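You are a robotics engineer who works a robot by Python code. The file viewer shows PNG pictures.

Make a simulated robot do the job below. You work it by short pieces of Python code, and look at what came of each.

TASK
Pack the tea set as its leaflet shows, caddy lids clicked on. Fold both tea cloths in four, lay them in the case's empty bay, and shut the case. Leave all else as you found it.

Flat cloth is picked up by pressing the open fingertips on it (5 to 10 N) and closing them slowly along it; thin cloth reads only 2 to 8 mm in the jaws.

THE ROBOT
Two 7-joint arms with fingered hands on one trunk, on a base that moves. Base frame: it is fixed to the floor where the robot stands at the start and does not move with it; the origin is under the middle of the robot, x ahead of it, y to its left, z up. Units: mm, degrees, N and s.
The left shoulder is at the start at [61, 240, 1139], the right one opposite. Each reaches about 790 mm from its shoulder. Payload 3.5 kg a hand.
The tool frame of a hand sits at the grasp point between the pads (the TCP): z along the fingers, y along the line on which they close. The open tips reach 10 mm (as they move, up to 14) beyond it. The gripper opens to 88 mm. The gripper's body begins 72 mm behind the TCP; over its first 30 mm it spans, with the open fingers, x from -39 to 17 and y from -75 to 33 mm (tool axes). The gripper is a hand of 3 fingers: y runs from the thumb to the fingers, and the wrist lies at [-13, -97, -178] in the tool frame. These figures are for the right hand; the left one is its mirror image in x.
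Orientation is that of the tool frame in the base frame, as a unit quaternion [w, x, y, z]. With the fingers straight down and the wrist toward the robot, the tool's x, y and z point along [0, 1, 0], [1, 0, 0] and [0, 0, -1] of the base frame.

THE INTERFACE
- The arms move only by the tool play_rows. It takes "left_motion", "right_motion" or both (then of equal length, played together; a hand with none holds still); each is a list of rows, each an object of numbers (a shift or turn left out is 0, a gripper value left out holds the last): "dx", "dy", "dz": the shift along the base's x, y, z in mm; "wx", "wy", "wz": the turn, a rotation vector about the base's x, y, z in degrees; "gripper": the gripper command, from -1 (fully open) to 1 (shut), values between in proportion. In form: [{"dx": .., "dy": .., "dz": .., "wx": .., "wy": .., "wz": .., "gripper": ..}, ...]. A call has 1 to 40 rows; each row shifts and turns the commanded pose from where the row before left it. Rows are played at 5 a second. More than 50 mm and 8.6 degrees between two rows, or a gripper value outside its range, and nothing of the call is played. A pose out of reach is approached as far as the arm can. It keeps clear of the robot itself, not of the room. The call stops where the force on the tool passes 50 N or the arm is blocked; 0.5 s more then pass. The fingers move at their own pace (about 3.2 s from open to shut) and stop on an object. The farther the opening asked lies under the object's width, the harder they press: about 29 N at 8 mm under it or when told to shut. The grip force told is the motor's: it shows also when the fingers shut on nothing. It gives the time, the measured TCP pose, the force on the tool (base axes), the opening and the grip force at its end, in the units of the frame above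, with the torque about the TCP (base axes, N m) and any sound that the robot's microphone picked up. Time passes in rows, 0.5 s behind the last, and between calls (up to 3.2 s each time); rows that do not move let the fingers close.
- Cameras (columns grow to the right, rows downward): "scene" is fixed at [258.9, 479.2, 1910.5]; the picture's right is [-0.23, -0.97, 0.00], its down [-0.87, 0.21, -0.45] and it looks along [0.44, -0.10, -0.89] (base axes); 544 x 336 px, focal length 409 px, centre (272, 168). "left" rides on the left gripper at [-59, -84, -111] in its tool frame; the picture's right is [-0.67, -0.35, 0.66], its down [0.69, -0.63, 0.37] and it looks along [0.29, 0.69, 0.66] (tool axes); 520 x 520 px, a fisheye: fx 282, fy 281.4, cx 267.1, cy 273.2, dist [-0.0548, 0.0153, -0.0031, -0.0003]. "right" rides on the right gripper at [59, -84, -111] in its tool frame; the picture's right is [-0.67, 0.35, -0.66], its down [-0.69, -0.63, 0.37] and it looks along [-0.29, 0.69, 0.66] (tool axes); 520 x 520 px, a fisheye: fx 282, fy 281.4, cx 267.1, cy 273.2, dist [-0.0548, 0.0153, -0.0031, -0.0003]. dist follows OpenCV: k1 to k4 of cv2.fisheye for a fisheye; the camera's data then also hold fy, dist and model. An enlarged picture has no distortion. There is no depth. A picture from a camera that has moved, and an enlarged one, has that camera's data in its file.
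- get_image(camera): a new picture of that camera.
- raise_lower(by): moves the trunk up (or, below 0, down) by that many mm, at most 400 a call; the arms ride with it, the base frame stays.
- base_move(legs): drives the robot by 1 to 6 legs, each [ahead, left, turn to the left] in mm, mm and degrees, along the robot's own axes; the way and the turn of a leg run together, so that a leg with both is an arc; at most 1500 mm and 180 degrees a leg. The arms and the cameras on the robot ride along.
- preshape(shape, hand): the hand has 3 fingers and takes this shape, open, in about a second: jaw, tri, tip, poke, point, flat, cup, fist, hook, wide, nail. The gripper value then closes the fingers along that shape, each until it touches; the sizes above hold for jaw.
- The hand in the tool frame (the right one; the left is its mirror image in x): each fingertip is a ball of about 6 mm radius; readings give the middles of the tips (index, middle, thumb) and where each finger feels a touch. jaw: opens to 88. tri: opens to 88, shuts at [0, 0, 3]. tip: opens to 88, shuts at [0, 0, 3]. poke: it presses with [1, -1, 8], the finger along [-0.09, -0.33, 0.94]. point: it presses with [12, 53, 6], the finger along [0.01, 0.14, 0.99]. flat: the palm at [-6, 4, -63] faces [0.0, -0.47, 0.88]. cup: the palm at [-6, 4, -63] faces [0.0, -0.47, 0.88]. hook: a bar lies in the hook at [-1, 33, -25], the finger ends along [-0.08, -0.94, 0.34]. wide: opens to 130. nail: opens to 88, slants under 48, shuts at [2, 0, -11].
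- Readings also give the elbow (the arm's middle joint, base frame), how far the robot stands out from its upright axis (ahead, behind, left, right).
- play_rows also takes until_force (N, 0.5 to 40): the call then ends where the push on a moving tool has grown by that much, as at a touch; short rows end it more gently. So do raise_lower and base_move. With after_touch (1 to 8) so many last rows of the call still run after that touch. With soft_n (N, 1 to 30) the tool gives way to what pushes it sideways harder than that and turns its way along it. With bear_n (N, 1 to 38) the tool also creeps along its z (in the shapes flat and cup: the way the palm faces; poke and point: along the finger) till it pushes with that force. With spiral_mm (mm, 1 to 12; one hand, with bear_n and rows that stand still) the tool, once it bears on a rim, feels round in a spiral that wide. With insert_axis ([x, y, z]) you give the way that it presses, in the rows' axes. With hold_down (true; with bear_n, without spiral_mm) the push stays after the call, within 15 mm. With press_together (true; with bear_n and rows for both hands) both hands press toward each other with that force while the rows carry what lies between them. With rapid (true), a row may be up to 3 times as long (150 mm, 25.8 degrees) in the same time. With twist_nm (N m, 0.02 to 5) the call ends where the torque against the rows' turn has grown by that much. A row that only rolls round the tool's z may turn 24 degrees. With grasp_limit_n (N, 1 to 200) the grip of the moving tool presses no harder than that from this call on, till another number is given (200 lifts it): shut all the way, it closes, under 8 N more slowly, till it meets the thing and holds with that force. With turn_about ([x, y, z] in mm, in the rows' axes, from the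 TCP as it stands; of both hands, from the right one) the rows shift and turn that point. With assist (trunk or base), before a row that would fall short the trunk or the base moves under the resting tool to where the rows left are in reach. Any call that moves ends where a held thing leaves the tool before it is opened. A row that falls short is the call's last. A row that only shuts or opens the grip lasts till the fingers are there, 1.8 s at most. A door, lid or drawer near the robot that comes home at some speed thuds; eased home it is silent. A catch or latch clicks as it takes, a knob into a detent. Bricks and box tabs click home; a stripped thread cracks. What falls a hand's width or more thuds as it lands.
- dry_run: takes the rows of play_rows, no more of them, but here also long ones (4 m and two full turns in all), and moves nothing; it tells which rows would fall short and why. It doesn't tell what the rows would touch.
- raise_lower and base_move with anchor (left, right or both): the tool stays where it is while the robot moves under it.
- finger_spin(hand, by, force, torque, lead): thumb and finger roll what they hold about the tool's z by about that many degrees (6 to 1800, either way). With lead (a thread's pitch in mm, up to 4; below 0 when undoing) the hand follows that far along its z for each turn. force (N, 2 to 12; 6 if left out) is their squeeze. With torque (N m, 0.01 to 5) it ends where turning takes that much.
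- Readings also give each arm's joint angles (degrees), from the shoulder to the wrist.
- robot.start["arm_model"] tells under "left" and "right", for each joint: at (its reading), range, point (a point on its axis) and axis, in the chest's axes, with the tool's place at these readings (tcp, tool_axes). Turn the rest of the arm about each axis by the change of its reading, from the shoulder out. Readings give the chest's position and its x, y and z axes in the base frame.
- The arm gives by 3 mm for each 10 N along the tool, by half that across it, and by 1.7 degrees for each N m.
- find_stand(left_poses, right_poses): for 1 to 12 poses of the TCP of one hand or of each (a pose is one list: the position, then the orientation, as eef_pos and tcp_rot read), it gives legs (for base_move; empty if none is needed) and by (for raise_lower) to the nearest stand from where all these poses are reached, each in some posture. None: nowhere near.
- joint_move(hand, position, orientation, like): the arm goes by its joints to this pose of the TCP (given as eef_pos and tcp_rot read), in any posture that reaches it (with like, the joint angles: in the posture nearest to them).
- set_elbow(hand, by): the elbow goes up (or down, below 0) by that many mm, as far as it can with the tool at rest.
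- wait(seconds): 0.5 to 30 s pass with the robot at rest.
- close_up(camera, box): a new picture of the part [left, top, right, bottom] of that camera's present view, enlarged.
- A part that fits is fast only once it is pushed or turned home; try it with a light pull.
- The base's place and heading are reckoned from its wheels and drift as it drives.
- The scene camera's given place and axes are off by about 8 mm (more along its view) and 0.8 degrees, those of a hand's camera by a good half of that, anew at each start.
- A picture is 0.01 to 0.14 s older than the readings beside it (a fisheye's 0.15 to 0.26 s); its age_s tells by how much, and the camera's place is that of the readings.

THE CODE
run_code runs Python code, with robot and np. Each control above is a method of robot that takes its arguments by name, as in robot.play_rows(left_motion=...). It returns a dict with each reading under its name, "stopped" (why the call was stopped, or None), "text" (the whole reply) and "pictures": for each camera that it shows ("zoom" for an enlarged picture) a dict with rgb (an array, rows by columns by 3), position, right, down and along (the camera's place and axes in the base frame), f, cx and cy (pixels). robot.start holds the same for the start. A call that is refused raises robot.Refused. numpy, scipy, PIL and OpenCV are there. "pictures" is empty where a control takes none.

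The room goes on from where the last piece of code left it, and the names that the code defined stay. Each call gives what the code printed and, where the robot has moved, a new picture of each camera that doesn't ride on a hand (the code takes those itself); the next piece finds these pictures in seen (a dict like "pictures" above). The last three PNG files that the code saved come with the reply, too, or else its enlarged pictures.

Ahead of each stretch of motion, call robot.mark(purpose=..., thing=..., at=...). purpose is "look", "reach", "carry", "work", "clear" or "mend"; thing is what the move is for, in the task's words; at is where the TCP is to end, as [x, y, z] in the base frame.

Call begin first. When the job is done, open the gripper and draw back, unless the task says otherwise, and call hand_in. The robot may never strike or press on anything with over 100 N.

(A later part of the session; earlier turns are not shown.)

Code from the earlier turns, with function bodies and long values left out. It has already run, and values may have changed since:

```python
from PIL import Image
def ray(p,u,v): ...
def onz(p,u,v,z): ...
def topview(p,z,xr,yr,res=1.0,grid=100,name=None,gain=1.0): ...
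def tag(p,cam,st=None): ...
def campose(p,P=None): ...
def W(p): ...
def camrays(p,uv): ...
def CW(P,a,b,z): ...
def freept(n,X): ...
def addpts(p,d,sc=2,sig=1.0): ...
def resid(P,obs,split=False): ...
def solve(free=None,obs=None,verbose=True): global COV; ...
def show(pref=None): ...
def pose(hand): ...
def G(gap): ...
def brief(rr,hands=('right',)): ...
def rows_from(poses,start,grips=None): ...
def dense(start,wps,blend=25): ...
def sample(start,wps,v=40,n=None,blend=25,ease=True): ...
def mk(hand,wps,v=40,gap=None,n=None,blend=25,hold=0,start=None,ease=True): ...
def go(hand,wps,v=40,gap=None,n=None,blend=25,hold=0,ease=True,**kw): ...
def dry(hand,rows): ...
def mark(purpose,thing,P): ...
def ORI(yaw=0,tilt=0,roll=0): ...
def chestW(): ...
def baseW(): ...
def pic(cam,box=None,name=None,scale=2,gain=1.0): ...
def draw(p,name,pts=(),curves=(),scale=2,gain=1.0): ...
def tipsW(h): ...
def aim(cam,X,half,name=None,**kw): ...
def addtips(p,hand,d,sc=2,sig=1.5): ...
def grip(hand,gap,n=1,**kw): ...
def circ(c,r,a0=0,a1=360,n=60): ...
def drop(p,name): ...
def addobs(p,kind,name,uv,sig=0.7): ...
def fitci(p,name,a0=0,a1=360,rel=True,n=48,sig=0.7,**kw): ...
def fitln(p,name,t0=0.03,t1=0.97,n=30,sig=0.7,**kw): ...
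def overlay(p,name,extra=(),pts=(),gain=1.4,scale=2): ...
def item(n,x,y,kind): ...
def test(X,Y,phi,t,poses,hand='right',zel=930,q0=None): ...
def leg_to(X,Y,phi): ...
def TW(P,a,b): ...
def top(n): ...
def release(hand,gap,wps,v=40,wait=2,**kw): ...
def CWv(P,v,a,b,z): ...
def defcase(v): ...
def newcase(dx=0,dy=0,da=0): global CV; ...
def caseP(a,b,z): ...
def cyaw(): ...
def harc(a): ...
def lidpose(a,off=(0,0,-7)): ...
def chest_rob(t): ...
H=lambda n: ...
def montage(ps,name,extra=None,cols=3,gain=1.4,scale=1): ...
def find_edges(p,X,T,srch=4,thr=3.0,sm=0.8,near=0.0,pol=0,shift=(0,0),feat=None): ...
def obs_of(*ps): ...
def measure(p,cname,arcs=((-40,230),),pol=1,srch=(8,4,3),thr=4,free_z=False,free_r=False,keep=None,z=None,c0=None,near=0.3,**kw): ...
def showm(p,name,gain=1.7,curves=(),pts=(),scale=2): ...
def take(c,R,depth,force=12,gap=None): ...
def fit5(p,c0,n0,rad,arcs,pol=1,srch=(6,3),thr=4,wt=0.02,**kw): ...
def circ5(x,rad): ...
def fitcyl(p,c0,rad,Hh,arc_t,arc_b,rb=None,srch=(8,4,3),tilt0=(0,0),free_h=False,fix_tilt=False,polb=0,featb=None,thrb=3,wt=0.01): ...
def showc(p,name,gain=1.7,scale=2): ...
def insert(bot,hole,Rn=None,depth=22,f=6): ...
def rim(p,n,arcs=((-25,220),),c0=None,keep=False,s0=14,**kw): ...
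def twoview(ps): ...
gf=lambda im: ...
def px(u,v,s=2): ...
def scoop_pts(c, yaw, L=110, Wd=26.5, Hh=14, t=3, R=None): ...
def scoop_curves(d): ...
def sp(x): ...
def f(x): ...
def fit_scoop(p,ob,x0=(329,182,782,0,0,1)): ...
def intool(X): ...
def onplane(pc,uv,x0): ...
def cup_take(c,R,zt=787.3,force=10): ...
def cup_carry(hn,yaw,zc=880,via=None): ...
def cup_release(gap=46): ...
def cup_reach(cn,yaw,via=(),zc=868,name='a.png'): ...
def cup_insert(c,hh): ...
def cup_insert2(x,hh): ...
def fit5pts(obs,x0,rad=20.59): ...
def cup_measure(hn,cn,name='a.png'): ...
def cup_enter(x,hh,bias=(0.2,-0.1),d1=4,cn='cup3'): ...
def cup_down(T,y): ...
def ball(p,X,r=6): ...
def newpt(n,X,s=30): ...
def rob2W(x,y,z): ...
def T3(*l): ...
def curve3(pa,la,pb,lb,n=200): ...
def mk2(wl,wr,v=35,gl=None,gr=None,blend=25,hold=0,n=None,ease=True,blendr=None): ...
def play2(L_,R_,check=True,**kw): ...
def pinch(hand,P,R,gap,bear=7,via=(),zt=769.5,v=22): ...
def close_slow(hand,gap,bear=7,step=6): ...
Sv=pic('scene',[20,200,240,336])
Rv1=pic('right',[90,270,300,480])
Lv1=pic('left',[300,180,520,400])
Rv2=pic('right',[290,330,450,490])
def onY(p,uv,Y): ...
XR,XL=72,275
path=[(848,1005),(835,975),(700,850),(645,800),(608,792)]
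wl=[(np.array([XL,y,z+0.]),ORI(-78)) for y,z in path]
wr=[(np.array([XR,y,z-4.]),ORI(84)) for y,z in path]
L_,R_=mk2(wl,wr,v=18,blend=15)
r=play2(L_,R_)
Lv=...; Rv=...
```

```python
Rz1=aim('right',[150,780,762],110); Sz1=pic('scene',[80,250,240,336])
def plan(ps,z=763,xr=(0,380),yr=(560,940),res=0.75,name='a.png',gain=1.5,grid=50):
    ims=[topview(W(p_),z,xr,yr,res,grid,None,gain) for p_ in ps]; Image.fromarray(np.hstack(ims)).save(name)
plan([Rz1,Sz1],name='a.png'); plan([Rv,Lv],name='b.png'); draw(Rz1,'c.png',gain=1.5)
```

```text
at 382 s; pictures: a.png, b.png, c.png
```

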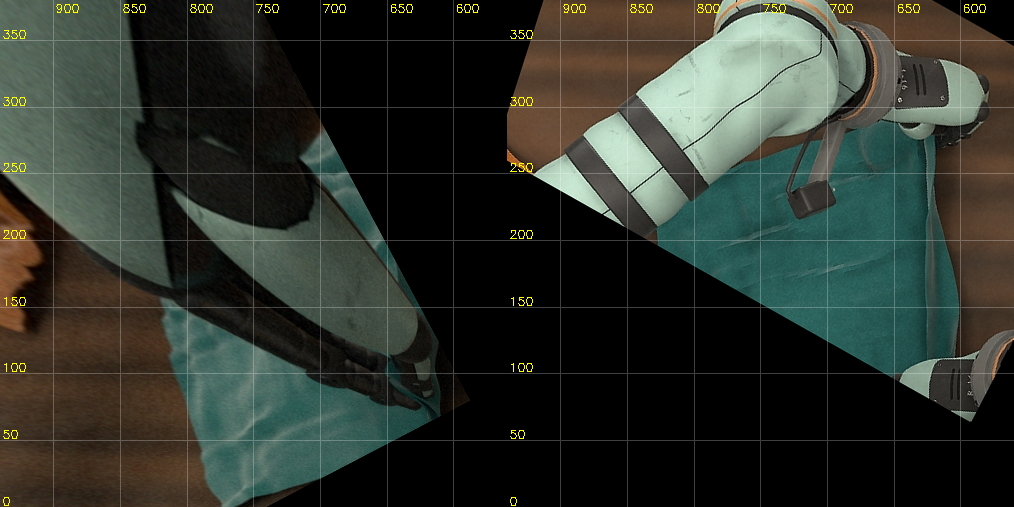

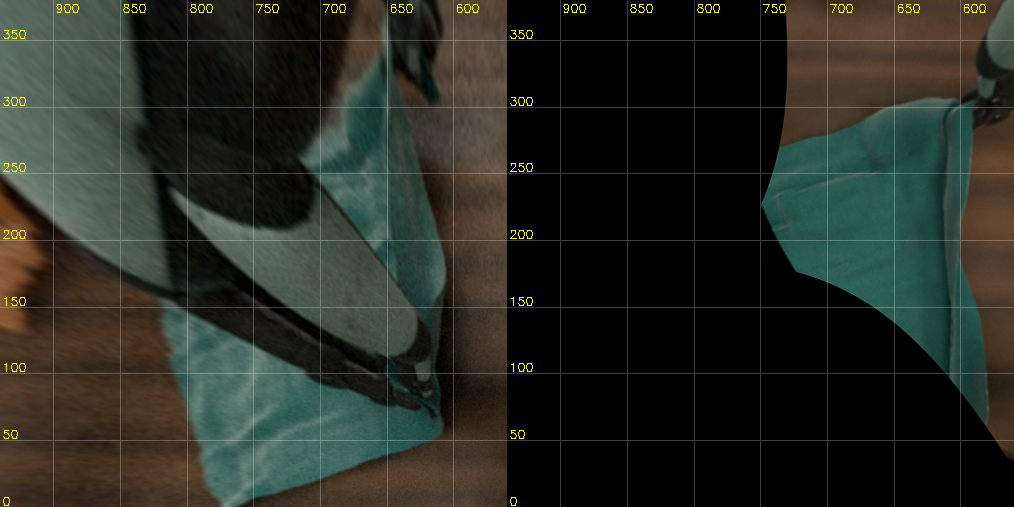

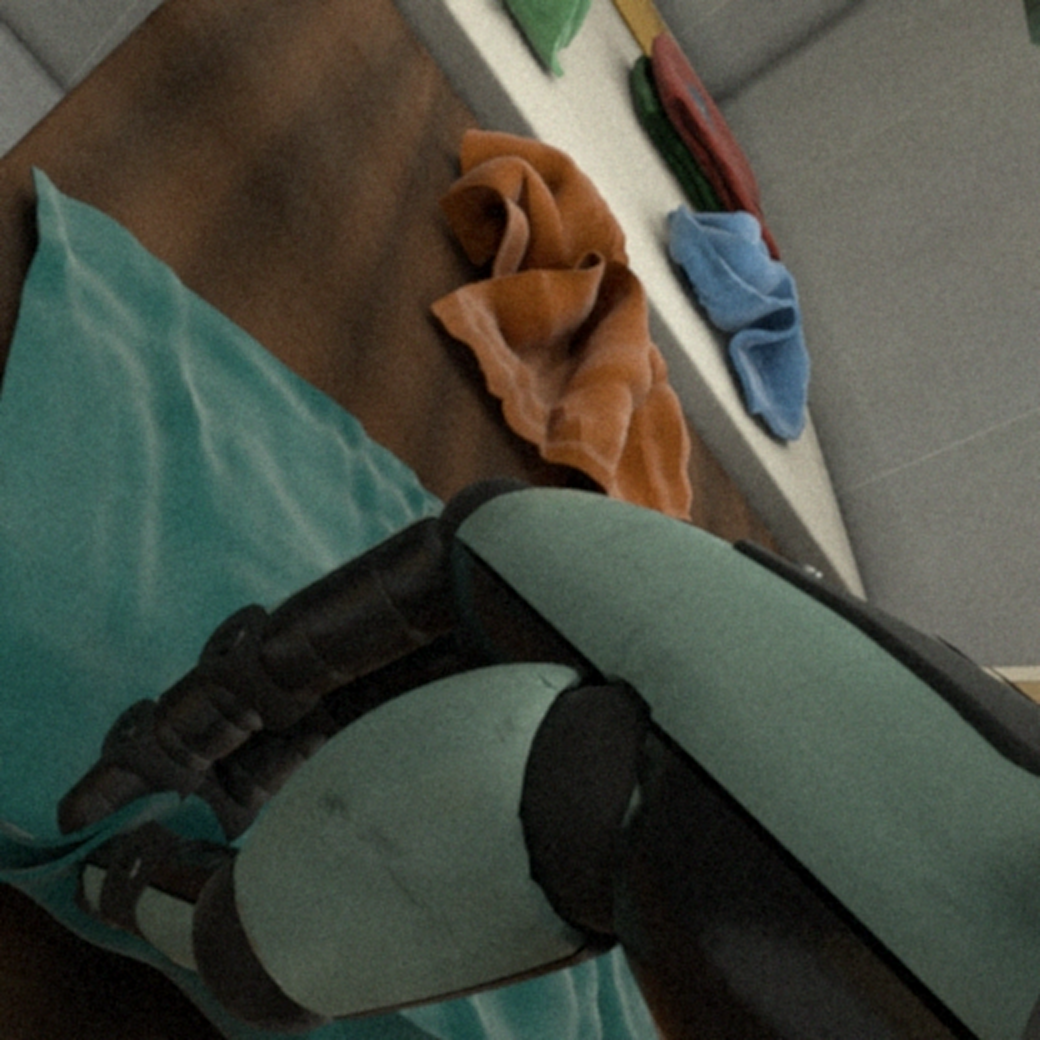

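```python
N=np.array([2.,775,0]); u=np.array([0.965,0.26,0]); v_=np.array([0.26,-0.965,0])
def CP(a,b,z): return N+a*u+b*v_+[0,0,z]
wr=[(CP(22,150,818),ORI(90)),(CP(19,115,820),ORI(94)),(CP(18,80,806),ORI(97))]
wl=[(CP(221,185,835),ORI(-73)),(CP(222,125,845),ORI(-68)),(CP(223,58,818),ORI(-64))]
print([np.linalg.norm(a[0]-b[0]).round() for a,b in zip(wl,wr)])
L_,R_=mk2(wl,wr,v=16,blend=15); print(len(L_))
mark('work','tea cloth',CP(18,42,778))
r=play2(L_,R_)
if r:
    Rv=pic('right'); draw(Rv,'a.png',gain=1.5); Lv=pic('left'); draw(Lv,'b.png',gain=1.4); plan([Rv,Lv],name='c.png',xr=(-40,340))
```

```text
[np.float64(203.0), np.float64(205.0), np.float64(206.0)]
14
t=385.4 stop=None
 left: W[232.3 776.9 818.4] rot[  0.    0.1 -63.7] F[-0.4 -0.2  1.2] gap 0.0 grip 29.3 elbow [  41. 1109.  972.] q[65, 39, -52, 96, 86, -72, 18]
 right: W[ 40.2 703.7 806.5] rot[-0.2 -0.2 97.1] F[ 0.3  0.7 -1.8] gap 2.2 grip 28.5 elbow [-34. 343. 931.] q[48, 47, -48, 127, 97, -82, 1]
  > left joints allow a turn about the tool's z of: [110.0, -100.0]
  > right joints allow a turn about the tool's z of: [120.0, -250.0]
at 385 s; pictures: scene, a.png, b.png, c.png
```

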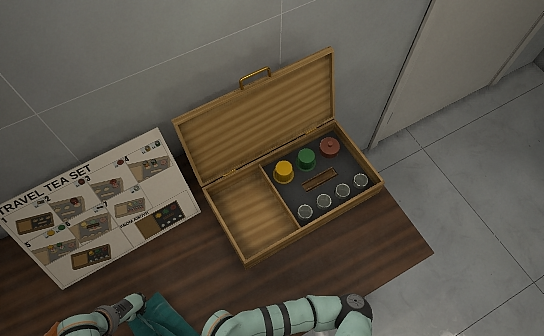

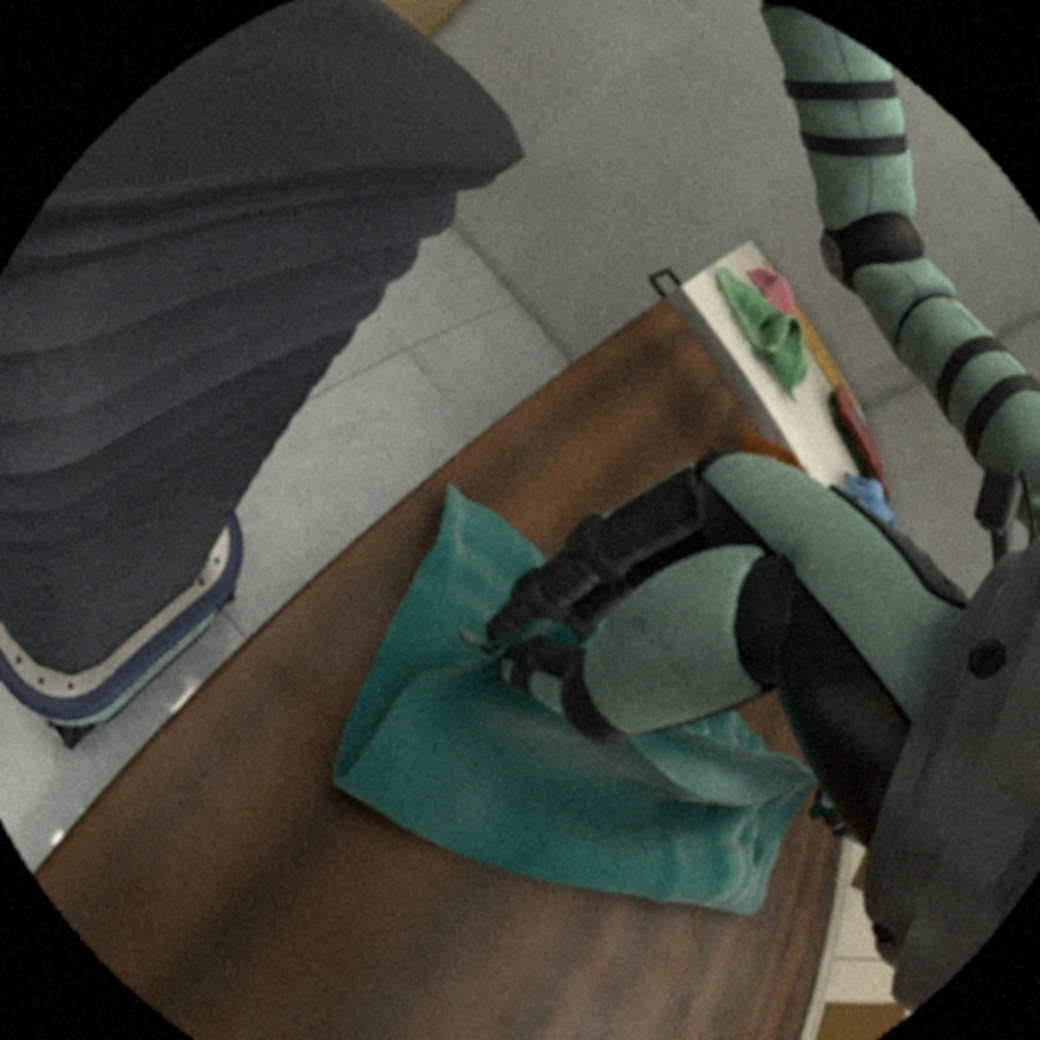

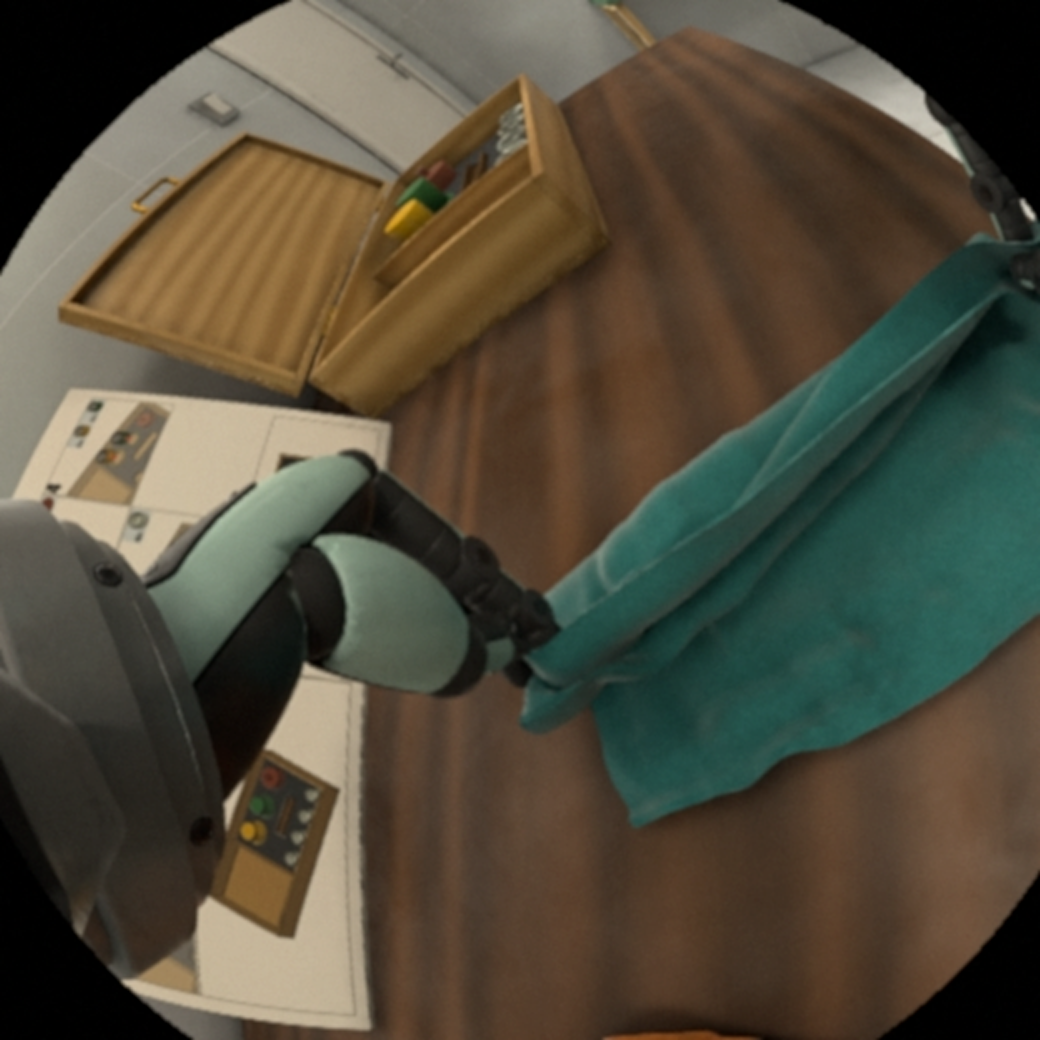

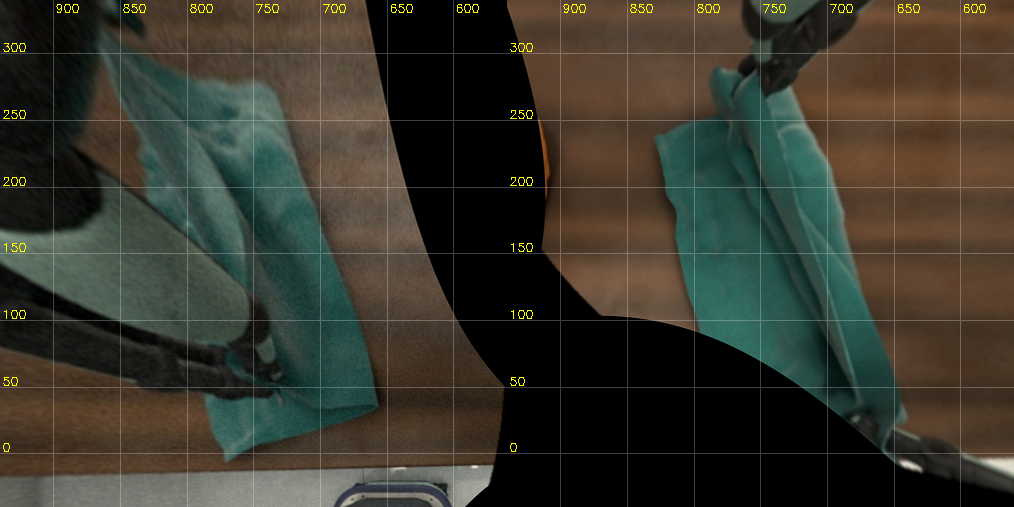

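```python
Lz1=aim('left',[240,790,785],95); draw(Lz1,'a.png',gain=1.5)
Rz1=aim('right',[25,720,775],110); draw(Rz1,'b.png',gain=1.6)
Rz2=aim('right',[250,765,790],50); draw(Rz2,'c.png',gain=1.6)
```

```text
at 385 s; pictures: a.png, b.png, c.png
```

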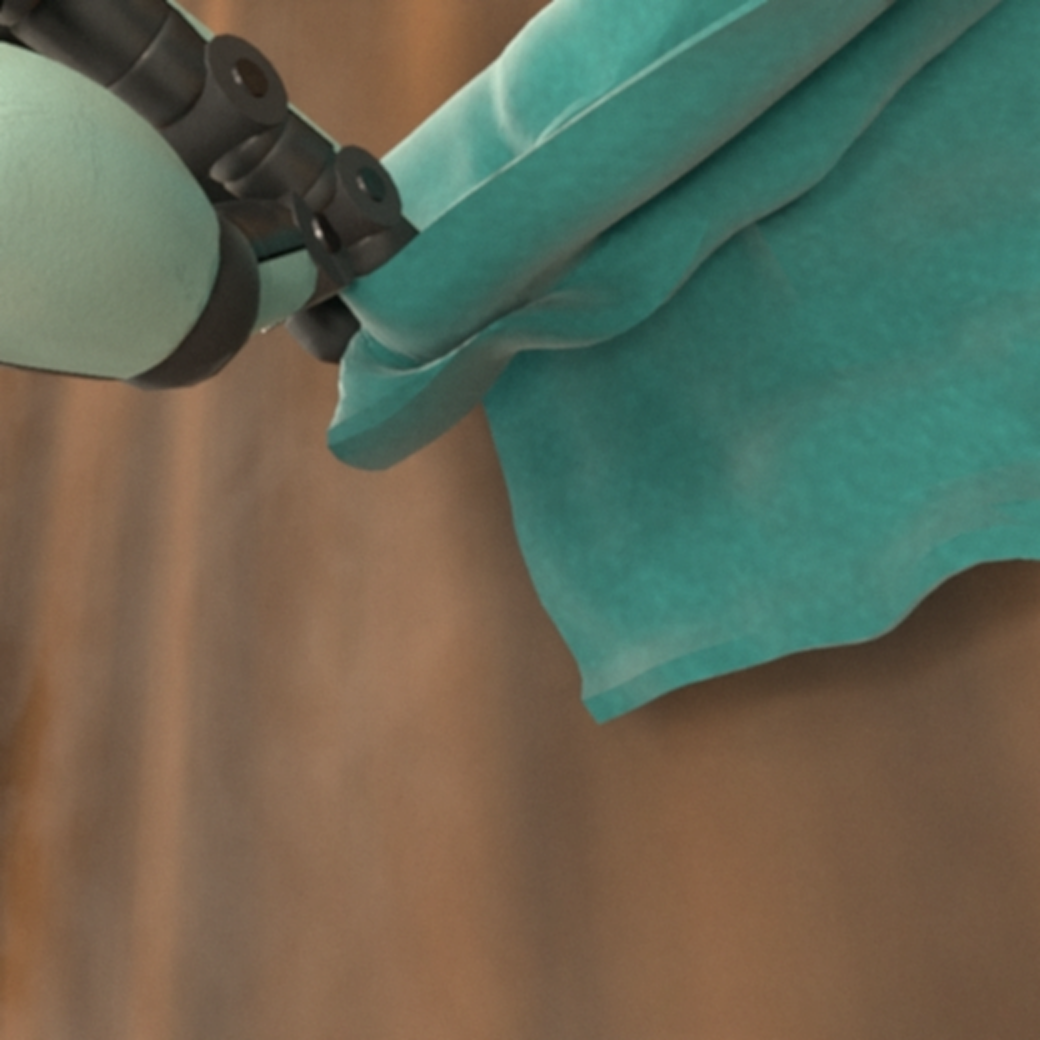

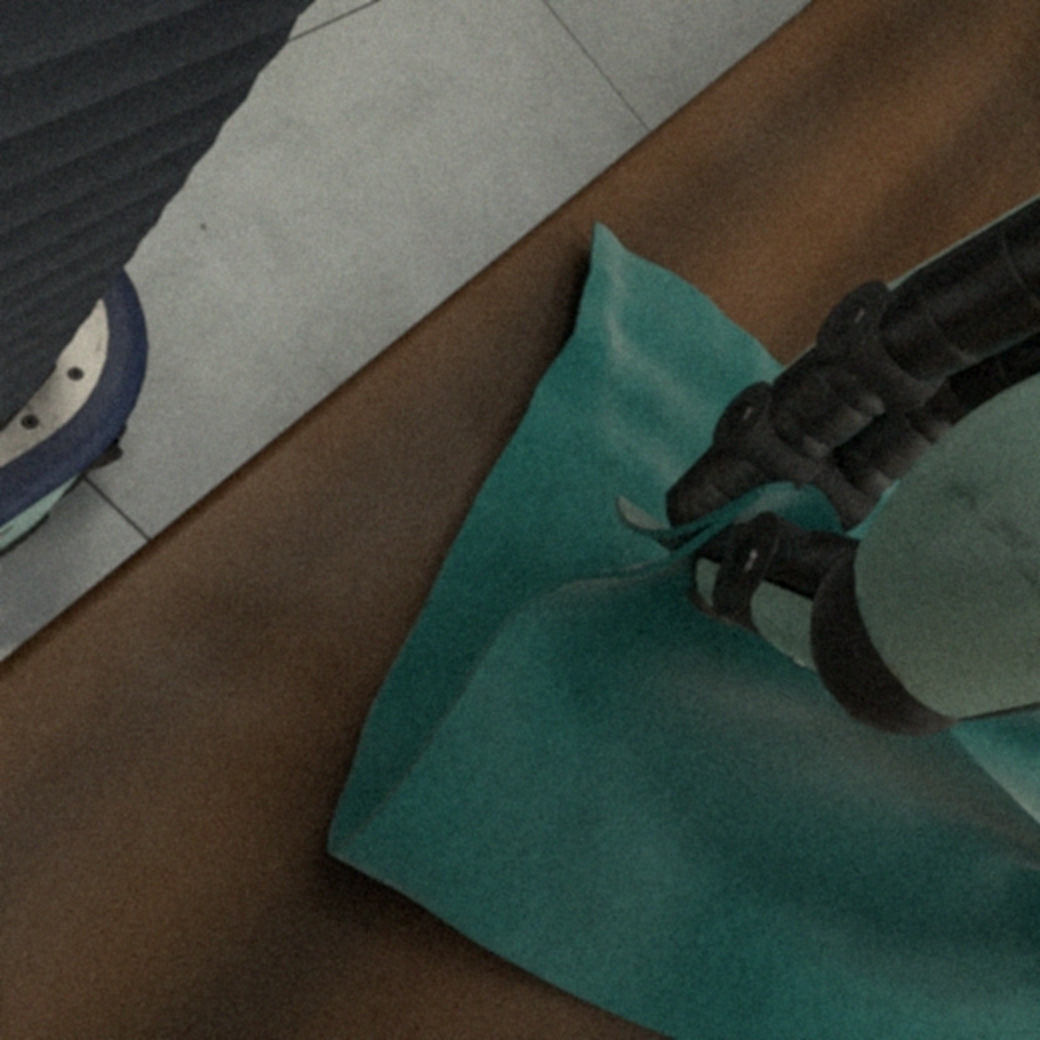

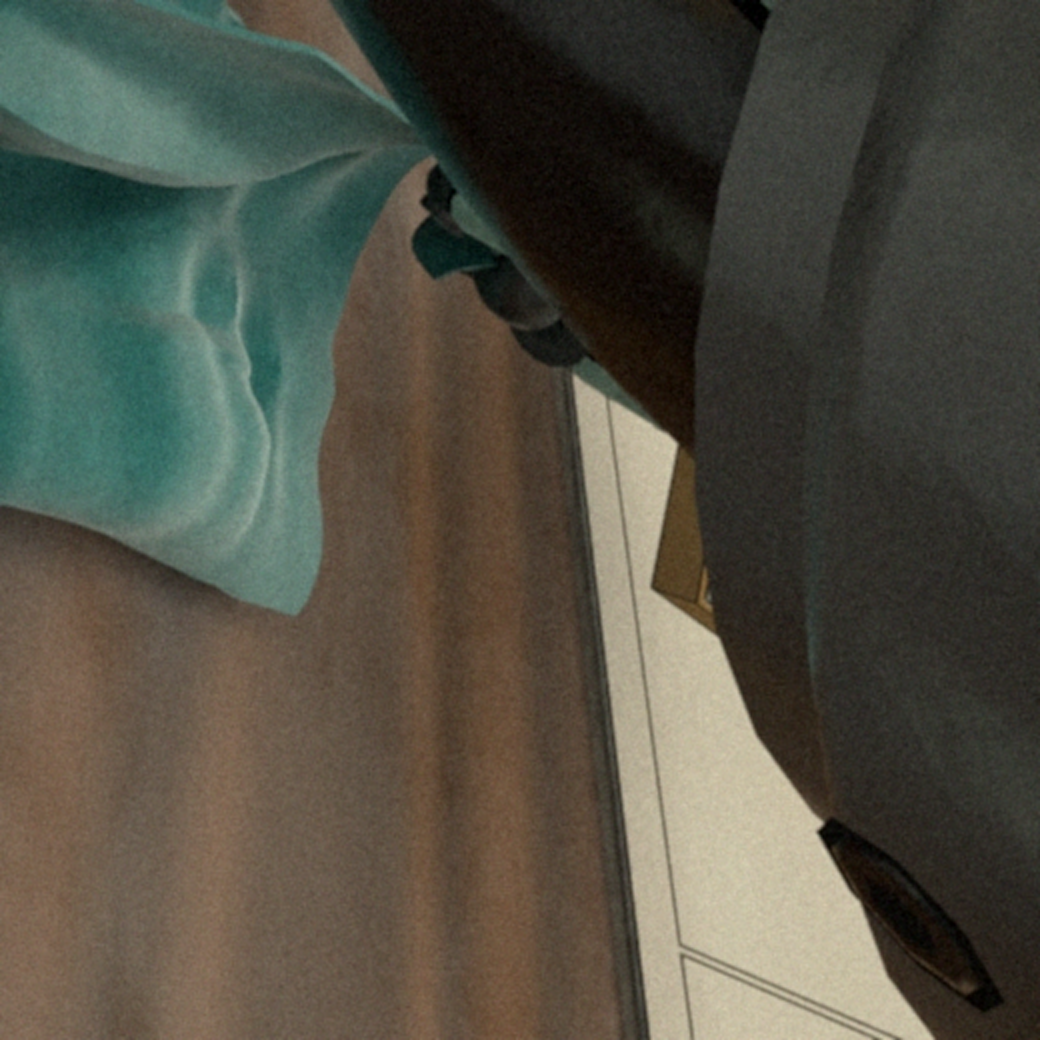

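```python
for z in (762,767,772):
    print(z,'F',onz(W(Lz1),*px(600,724),z)[:2].round(1),'Fside',onz(W(Lz1),*px(487,410),z)[:2].round(1),'N',onz(W(Rz1),*px(597,221),z)[:2].round(1),'Nside',onz(W(Rz1),*px(470,510),z)[:2].round(1),'nf',onz(W(Rz1),*px(330,848),z)[:2].round(1),'ff',onz(W(Rz2),*px(298,614),z)[:2].round(1))
print(T3((Rz1,(597,221)),(Rz1_old,(33,166))) if 'Rz1_old' in globals() else '')
Sz1=pic('scene',[100,276,210,336]); draw(Sz1,'a.png',gain=1.5)
```

```text
762 F [236.9 830.2] Fside [253.3 782.6] N [ -5.7 772.3] Nside [ 17.5 706.5] nf [ 36.1 657.2] ff [275.  735.9]
767 F [234.  830.2] Fside [249.9 784. ] N [ -5.7 767.3] Nside [ 16.8 703.6] nf [ 34.8 655.8] ff [266. 732.]
772 F [231.1 830.3] Fside [246.5 785.3] N [ -5.8 762.3] Nside [ 16.  700.7] nf [ 33.4 654.5] ff [257.  728.2]
at 385 s; pictures: a.png
```

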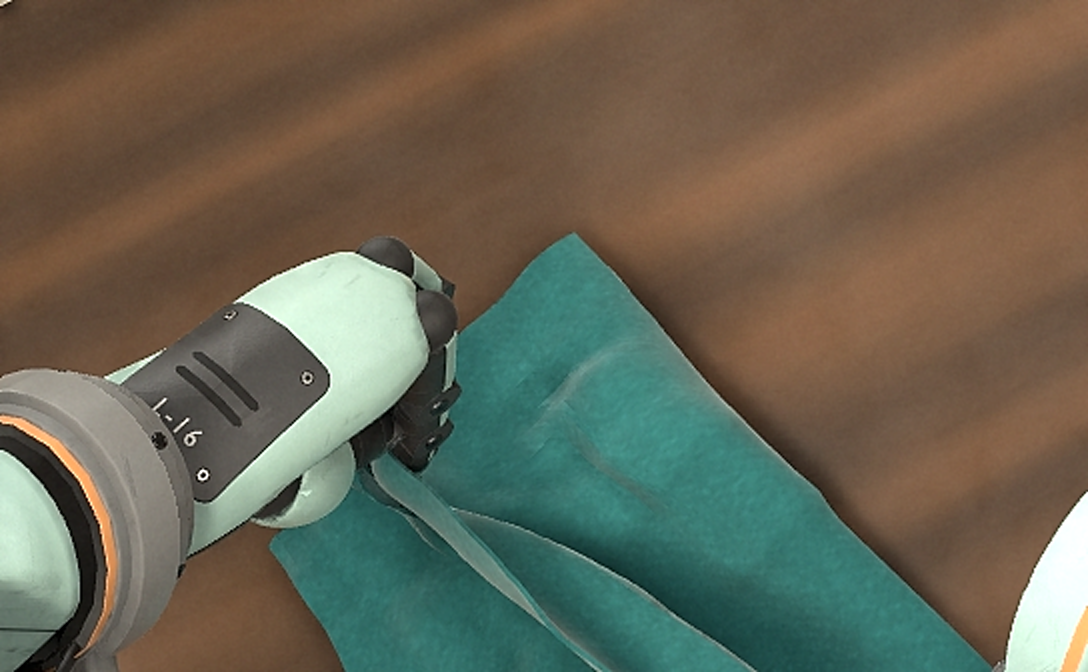

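```python
print(T3((Sz1,(574,233)),(Rz2,(298,614))),T3((Sz1,(271,537)),(Lz1,(600,724))))
wl=[(np.array([225,806,803.]),ORI(-42)),(np.array([222,817,781.]),ORI(-30))]
wr=[(np.array([29,721,794.]),ORI(102)),(np.array([24,727,778.]),ORI(104))]
L_,R_=mk2(wl,wr,n=8,blend=8)
r=play2(L_,R_)
if r:
    Lz1=aim('left',[225,800,775],110); draw(Lz1,'a.png',gain=1.5)
    Rz1=aim('right',[25,720,770],120); draw(Rz1,'b.png',gain=1.6)
    Rv=pic('right'); draw(Rv,'c.png',gain=1.5)
```

```text
(array([269. , 733. , 765.4]), [0.3, 0.3]) (array([235.3, 830.9, 765.8]), [0.8, 0.8])
t=387.3 stop=None
 left: W[221.4 816.3 780.7] rot[  0.1   0.1 -30.3] F[-1.8 -0.4 -0.4] gap 0.0 grip 29.2 elbow [   9. 1130.  940.] q[56, 41, -52, 107, 59, -80, 63]
 right: W[ 24.3 727.5 777.7] rot[-1.000e-01 -1.000e-01  1.037e+02] F[ 2.   1.  -1.1] gap 2.2 grip 29.5 elbow [-35. 368. 909.] q[47, 41, -52, 124, 95, -83, -5]
  > left joints allow a turn about the tool's z of: [270.0, -90.0]
  > right joints allow a turn about the tool's z of: [130.0, -100.0]
at 387 s; pictures: scene, a.png, b.png, c.png
```

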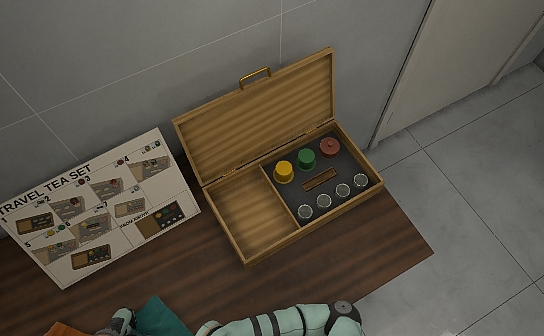

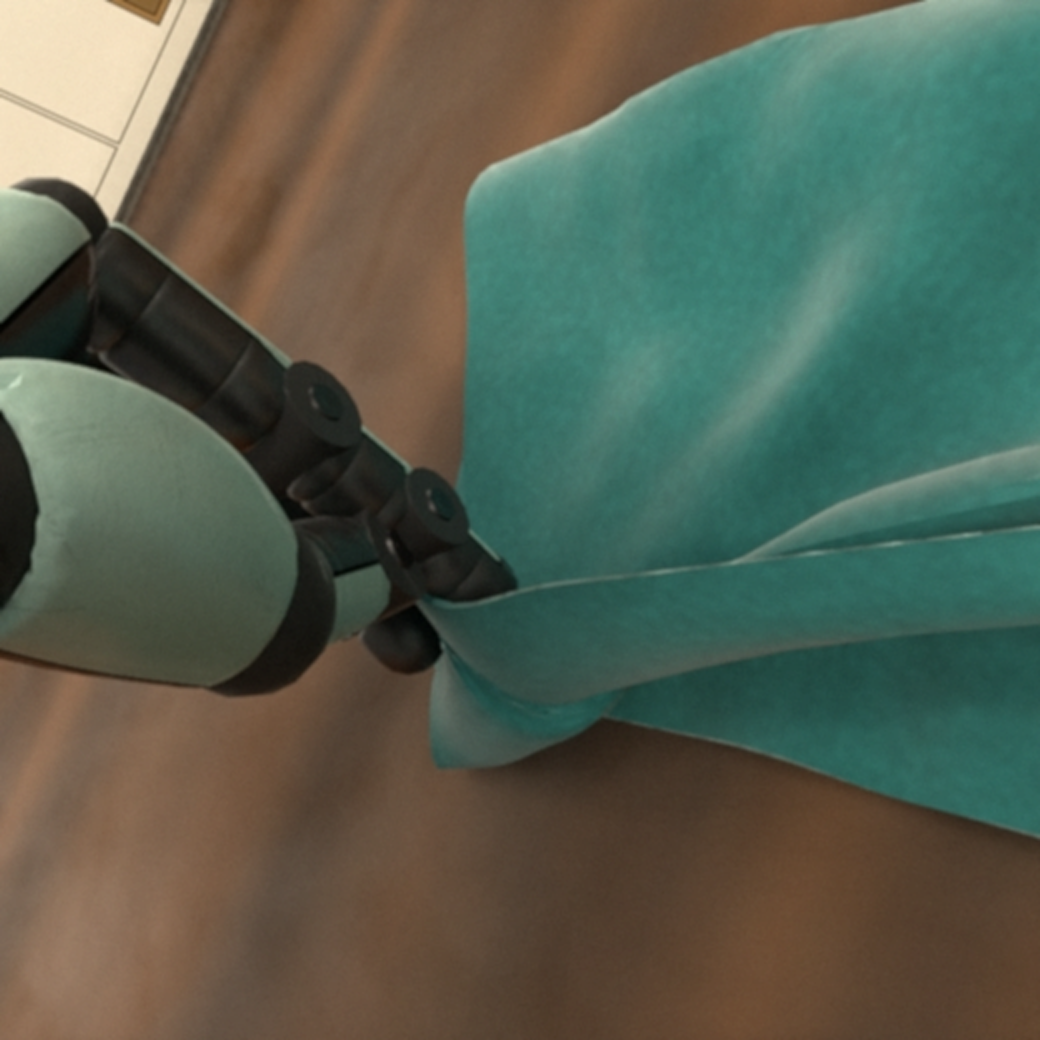

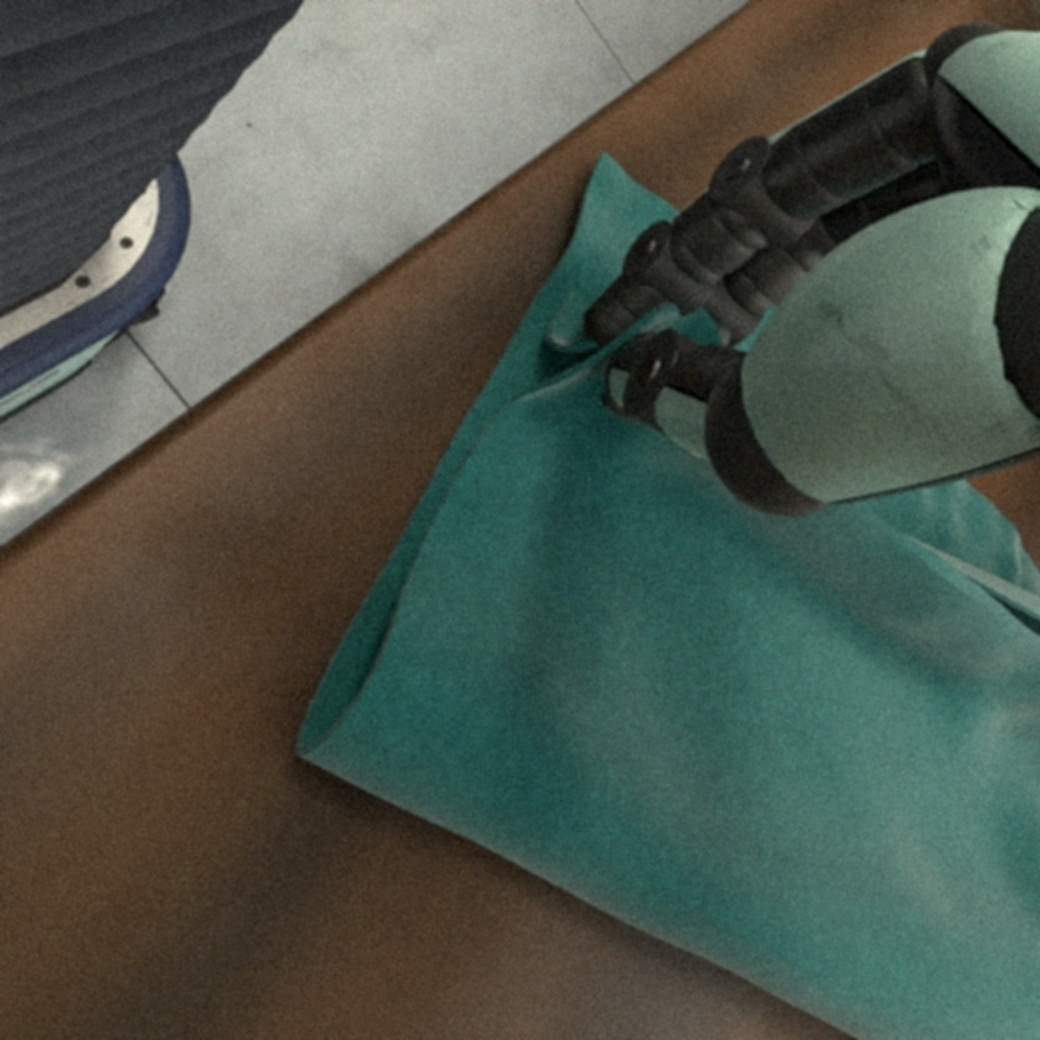

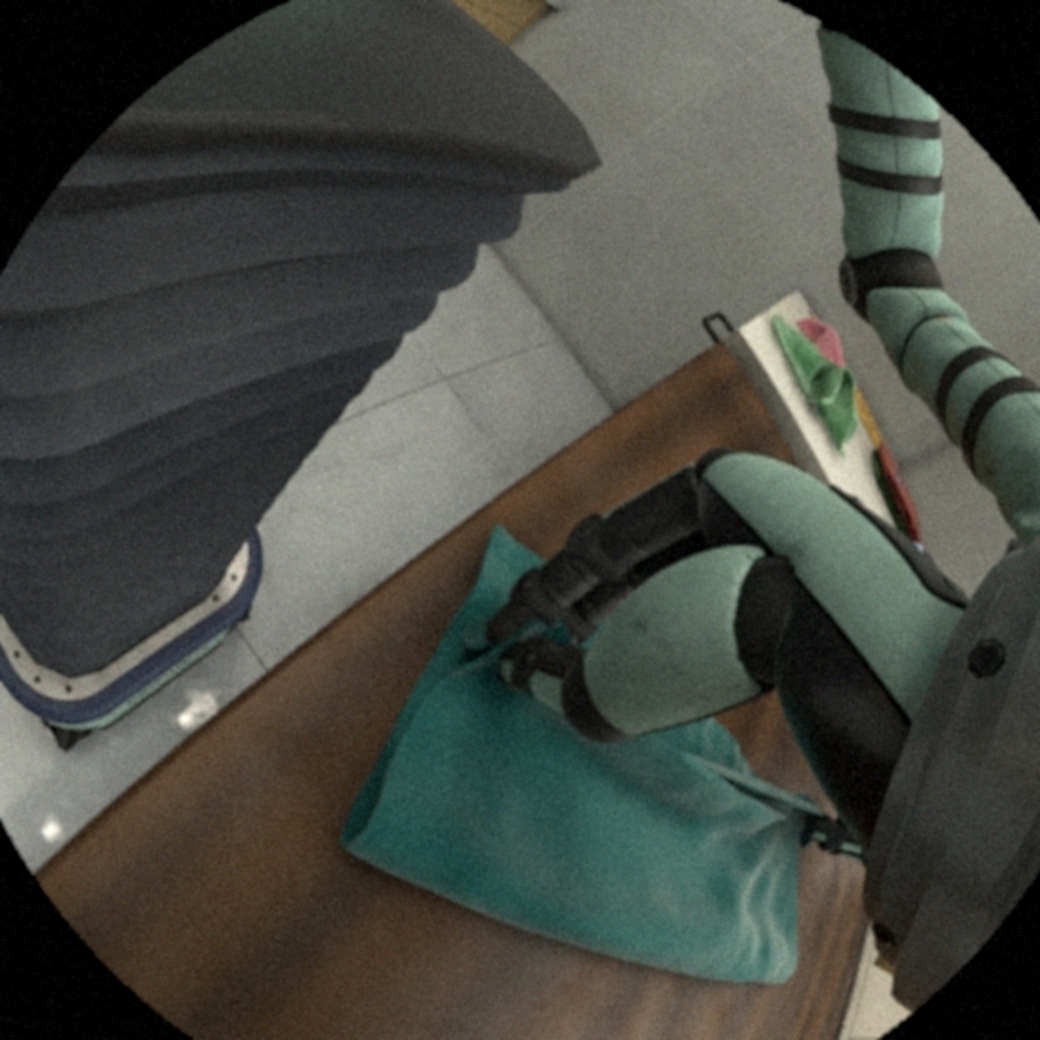

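```python
pl,Rl=pose('left'); pr,Rr=pose('right')
mark('clear','tea cloth',pr+[10,25,90])
wl=[(pl+[3,2,0],Rl),(pl+[8,6,3],Rl)]; wr=[(pr-6*v_,Rr),(pr-12*v_,Rr)]
L_,R_=mk2(wl,wr,n=7,blend=0,gl=24,gr=24,ease=False)
r=play2(L_,R_)
Lz1=aim('left',[225,800,775],110); draw(Lz1,'a.png',gain=1.5)
Rz1=aim('right',[25,730,770],120); draw(Rz1,'b.png',gain=1.6)
```

```text
t=389.8 stop=None
 left: W[230.1 823.4 783.1] rot[ -0.    0.2 -30.4] F[ 0.8 -0.2 -0.2] gap 24.6 grip 0.1 elbow [  10. 1134.  944.] q[56, 41, -52, 106, 60, -79, 61]
 right: W[ 21.1 737.3 777.4] rot[-1.000e-01  0.000e+00  1.037e+02] F[-1.5 -0.9 -1. ] gap 25.2 grip 0.0 elbow [-31. 376. 906.] q[47, 39, -53, 123, 94, -84, -3]
  > left joints allow a turn about the tool's z of: [270.0, -100.0]
  > right joints allow a turn about the tool's z of: [120.0, -100.0]
at 390 s; pictures: scene, a.png, b.png
```

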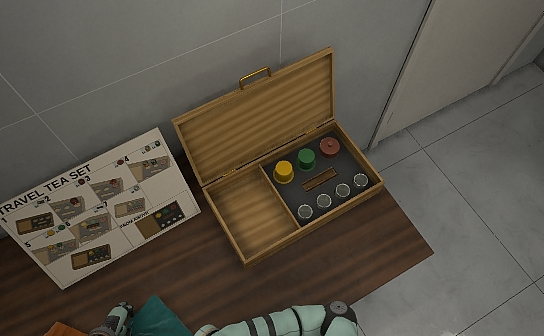

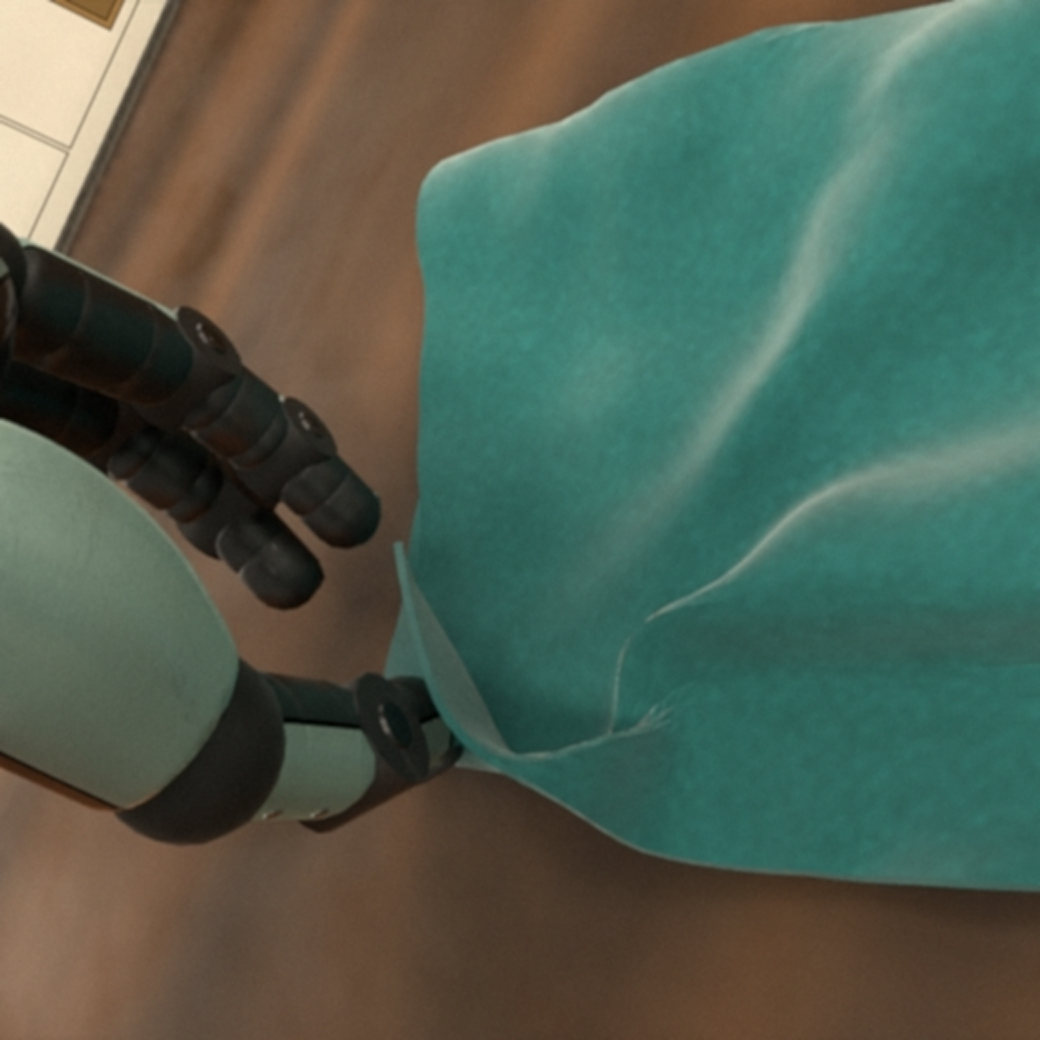

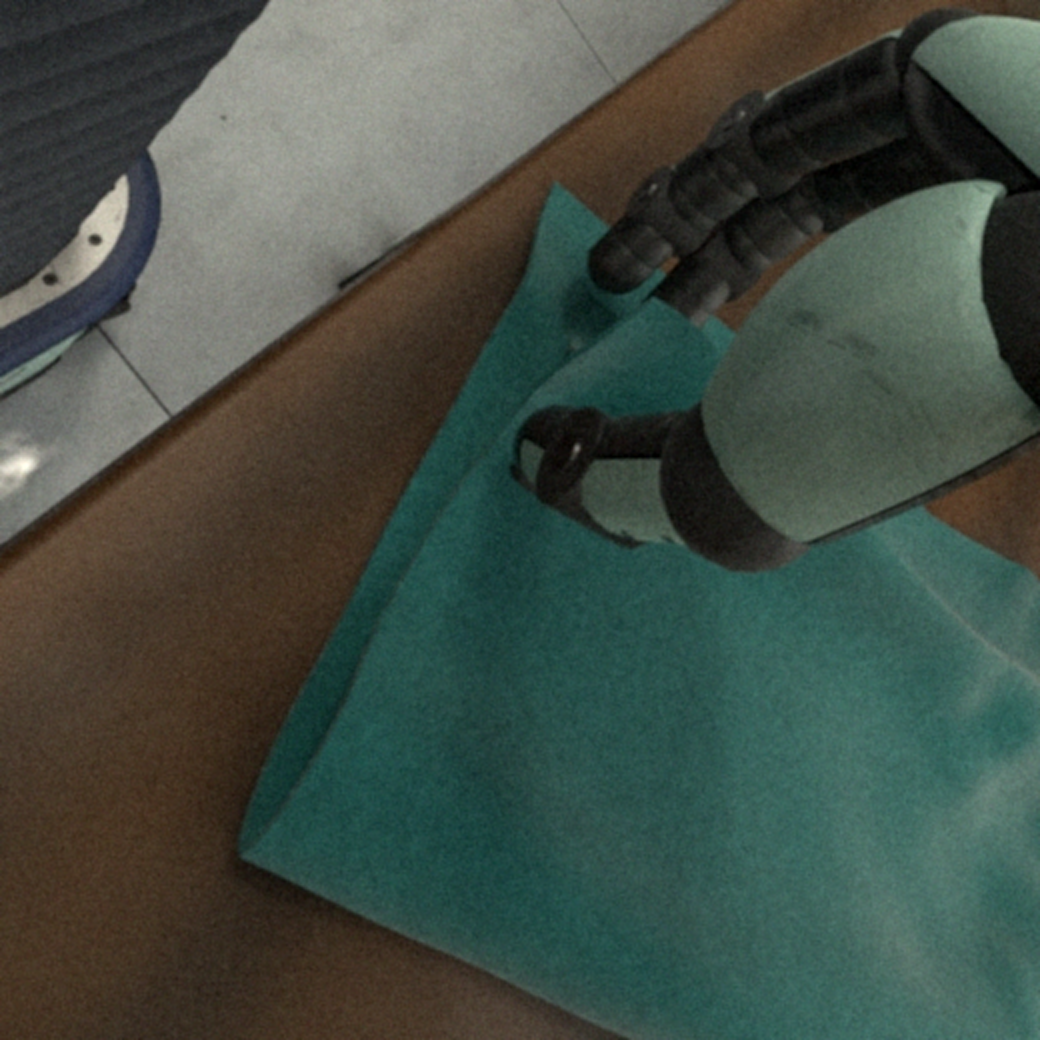

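```python
pl,Rl=pose('left'); pr,Rr=pose('right')
wl=[(pl+[14,18,4],Rl),(pl+[20,30,35],Rl),(np.array([245,865,865.]),ORI(-20))]
wr=[(pr-12*v_+[-2,0,2],Rr),(pr-20*v_+[0,0,35],Rr),(np.array([70,715,880.]),ORI(75))]
L_,R_=mk2(wl,wr,v=16,blend=10,hold=1)
r=play2(L_,R_)
Lz1=aim('left',[170,780,765],140); draw(Lz1,'a.png',gain=1.5)
Rz1=aim('right',[90,740,765],130); draw(Rz1,'b.png',gain=1.6)
Rv=pic('right'); Lv=pic('left'); plan([Rv,Lv],name='c.png',xr=(-40,340),z=766)
```

```text
t=393.1 stop=None
 left: W[245.5 864.7 865.3] rot[ -0.4  -0.1 -20.1] F[ 2.   0.2 -1.7] gap 24.6 grip 0.1 elbow [  21. 1160.  994.] q[63, 50, -47, 112, 72, -91, 75]
 right: W[ 69.5 715.1 879.9] rot[ 0.2  0.2 75. ] F[-0.3 -0.3 -0.6] gap 25.2 grip 0.1 elbow [  1. 350. 973.] q[58, 48, -45, 133, 93, -87, 35]
  > left joints allow a turn about the tool's z of: [140.0, -60.0]
  > right joints allow a turn about the tool's z of: [80.0, -120.0]
at 393 s; pictures: scene, a.png, b.png, c.png
```

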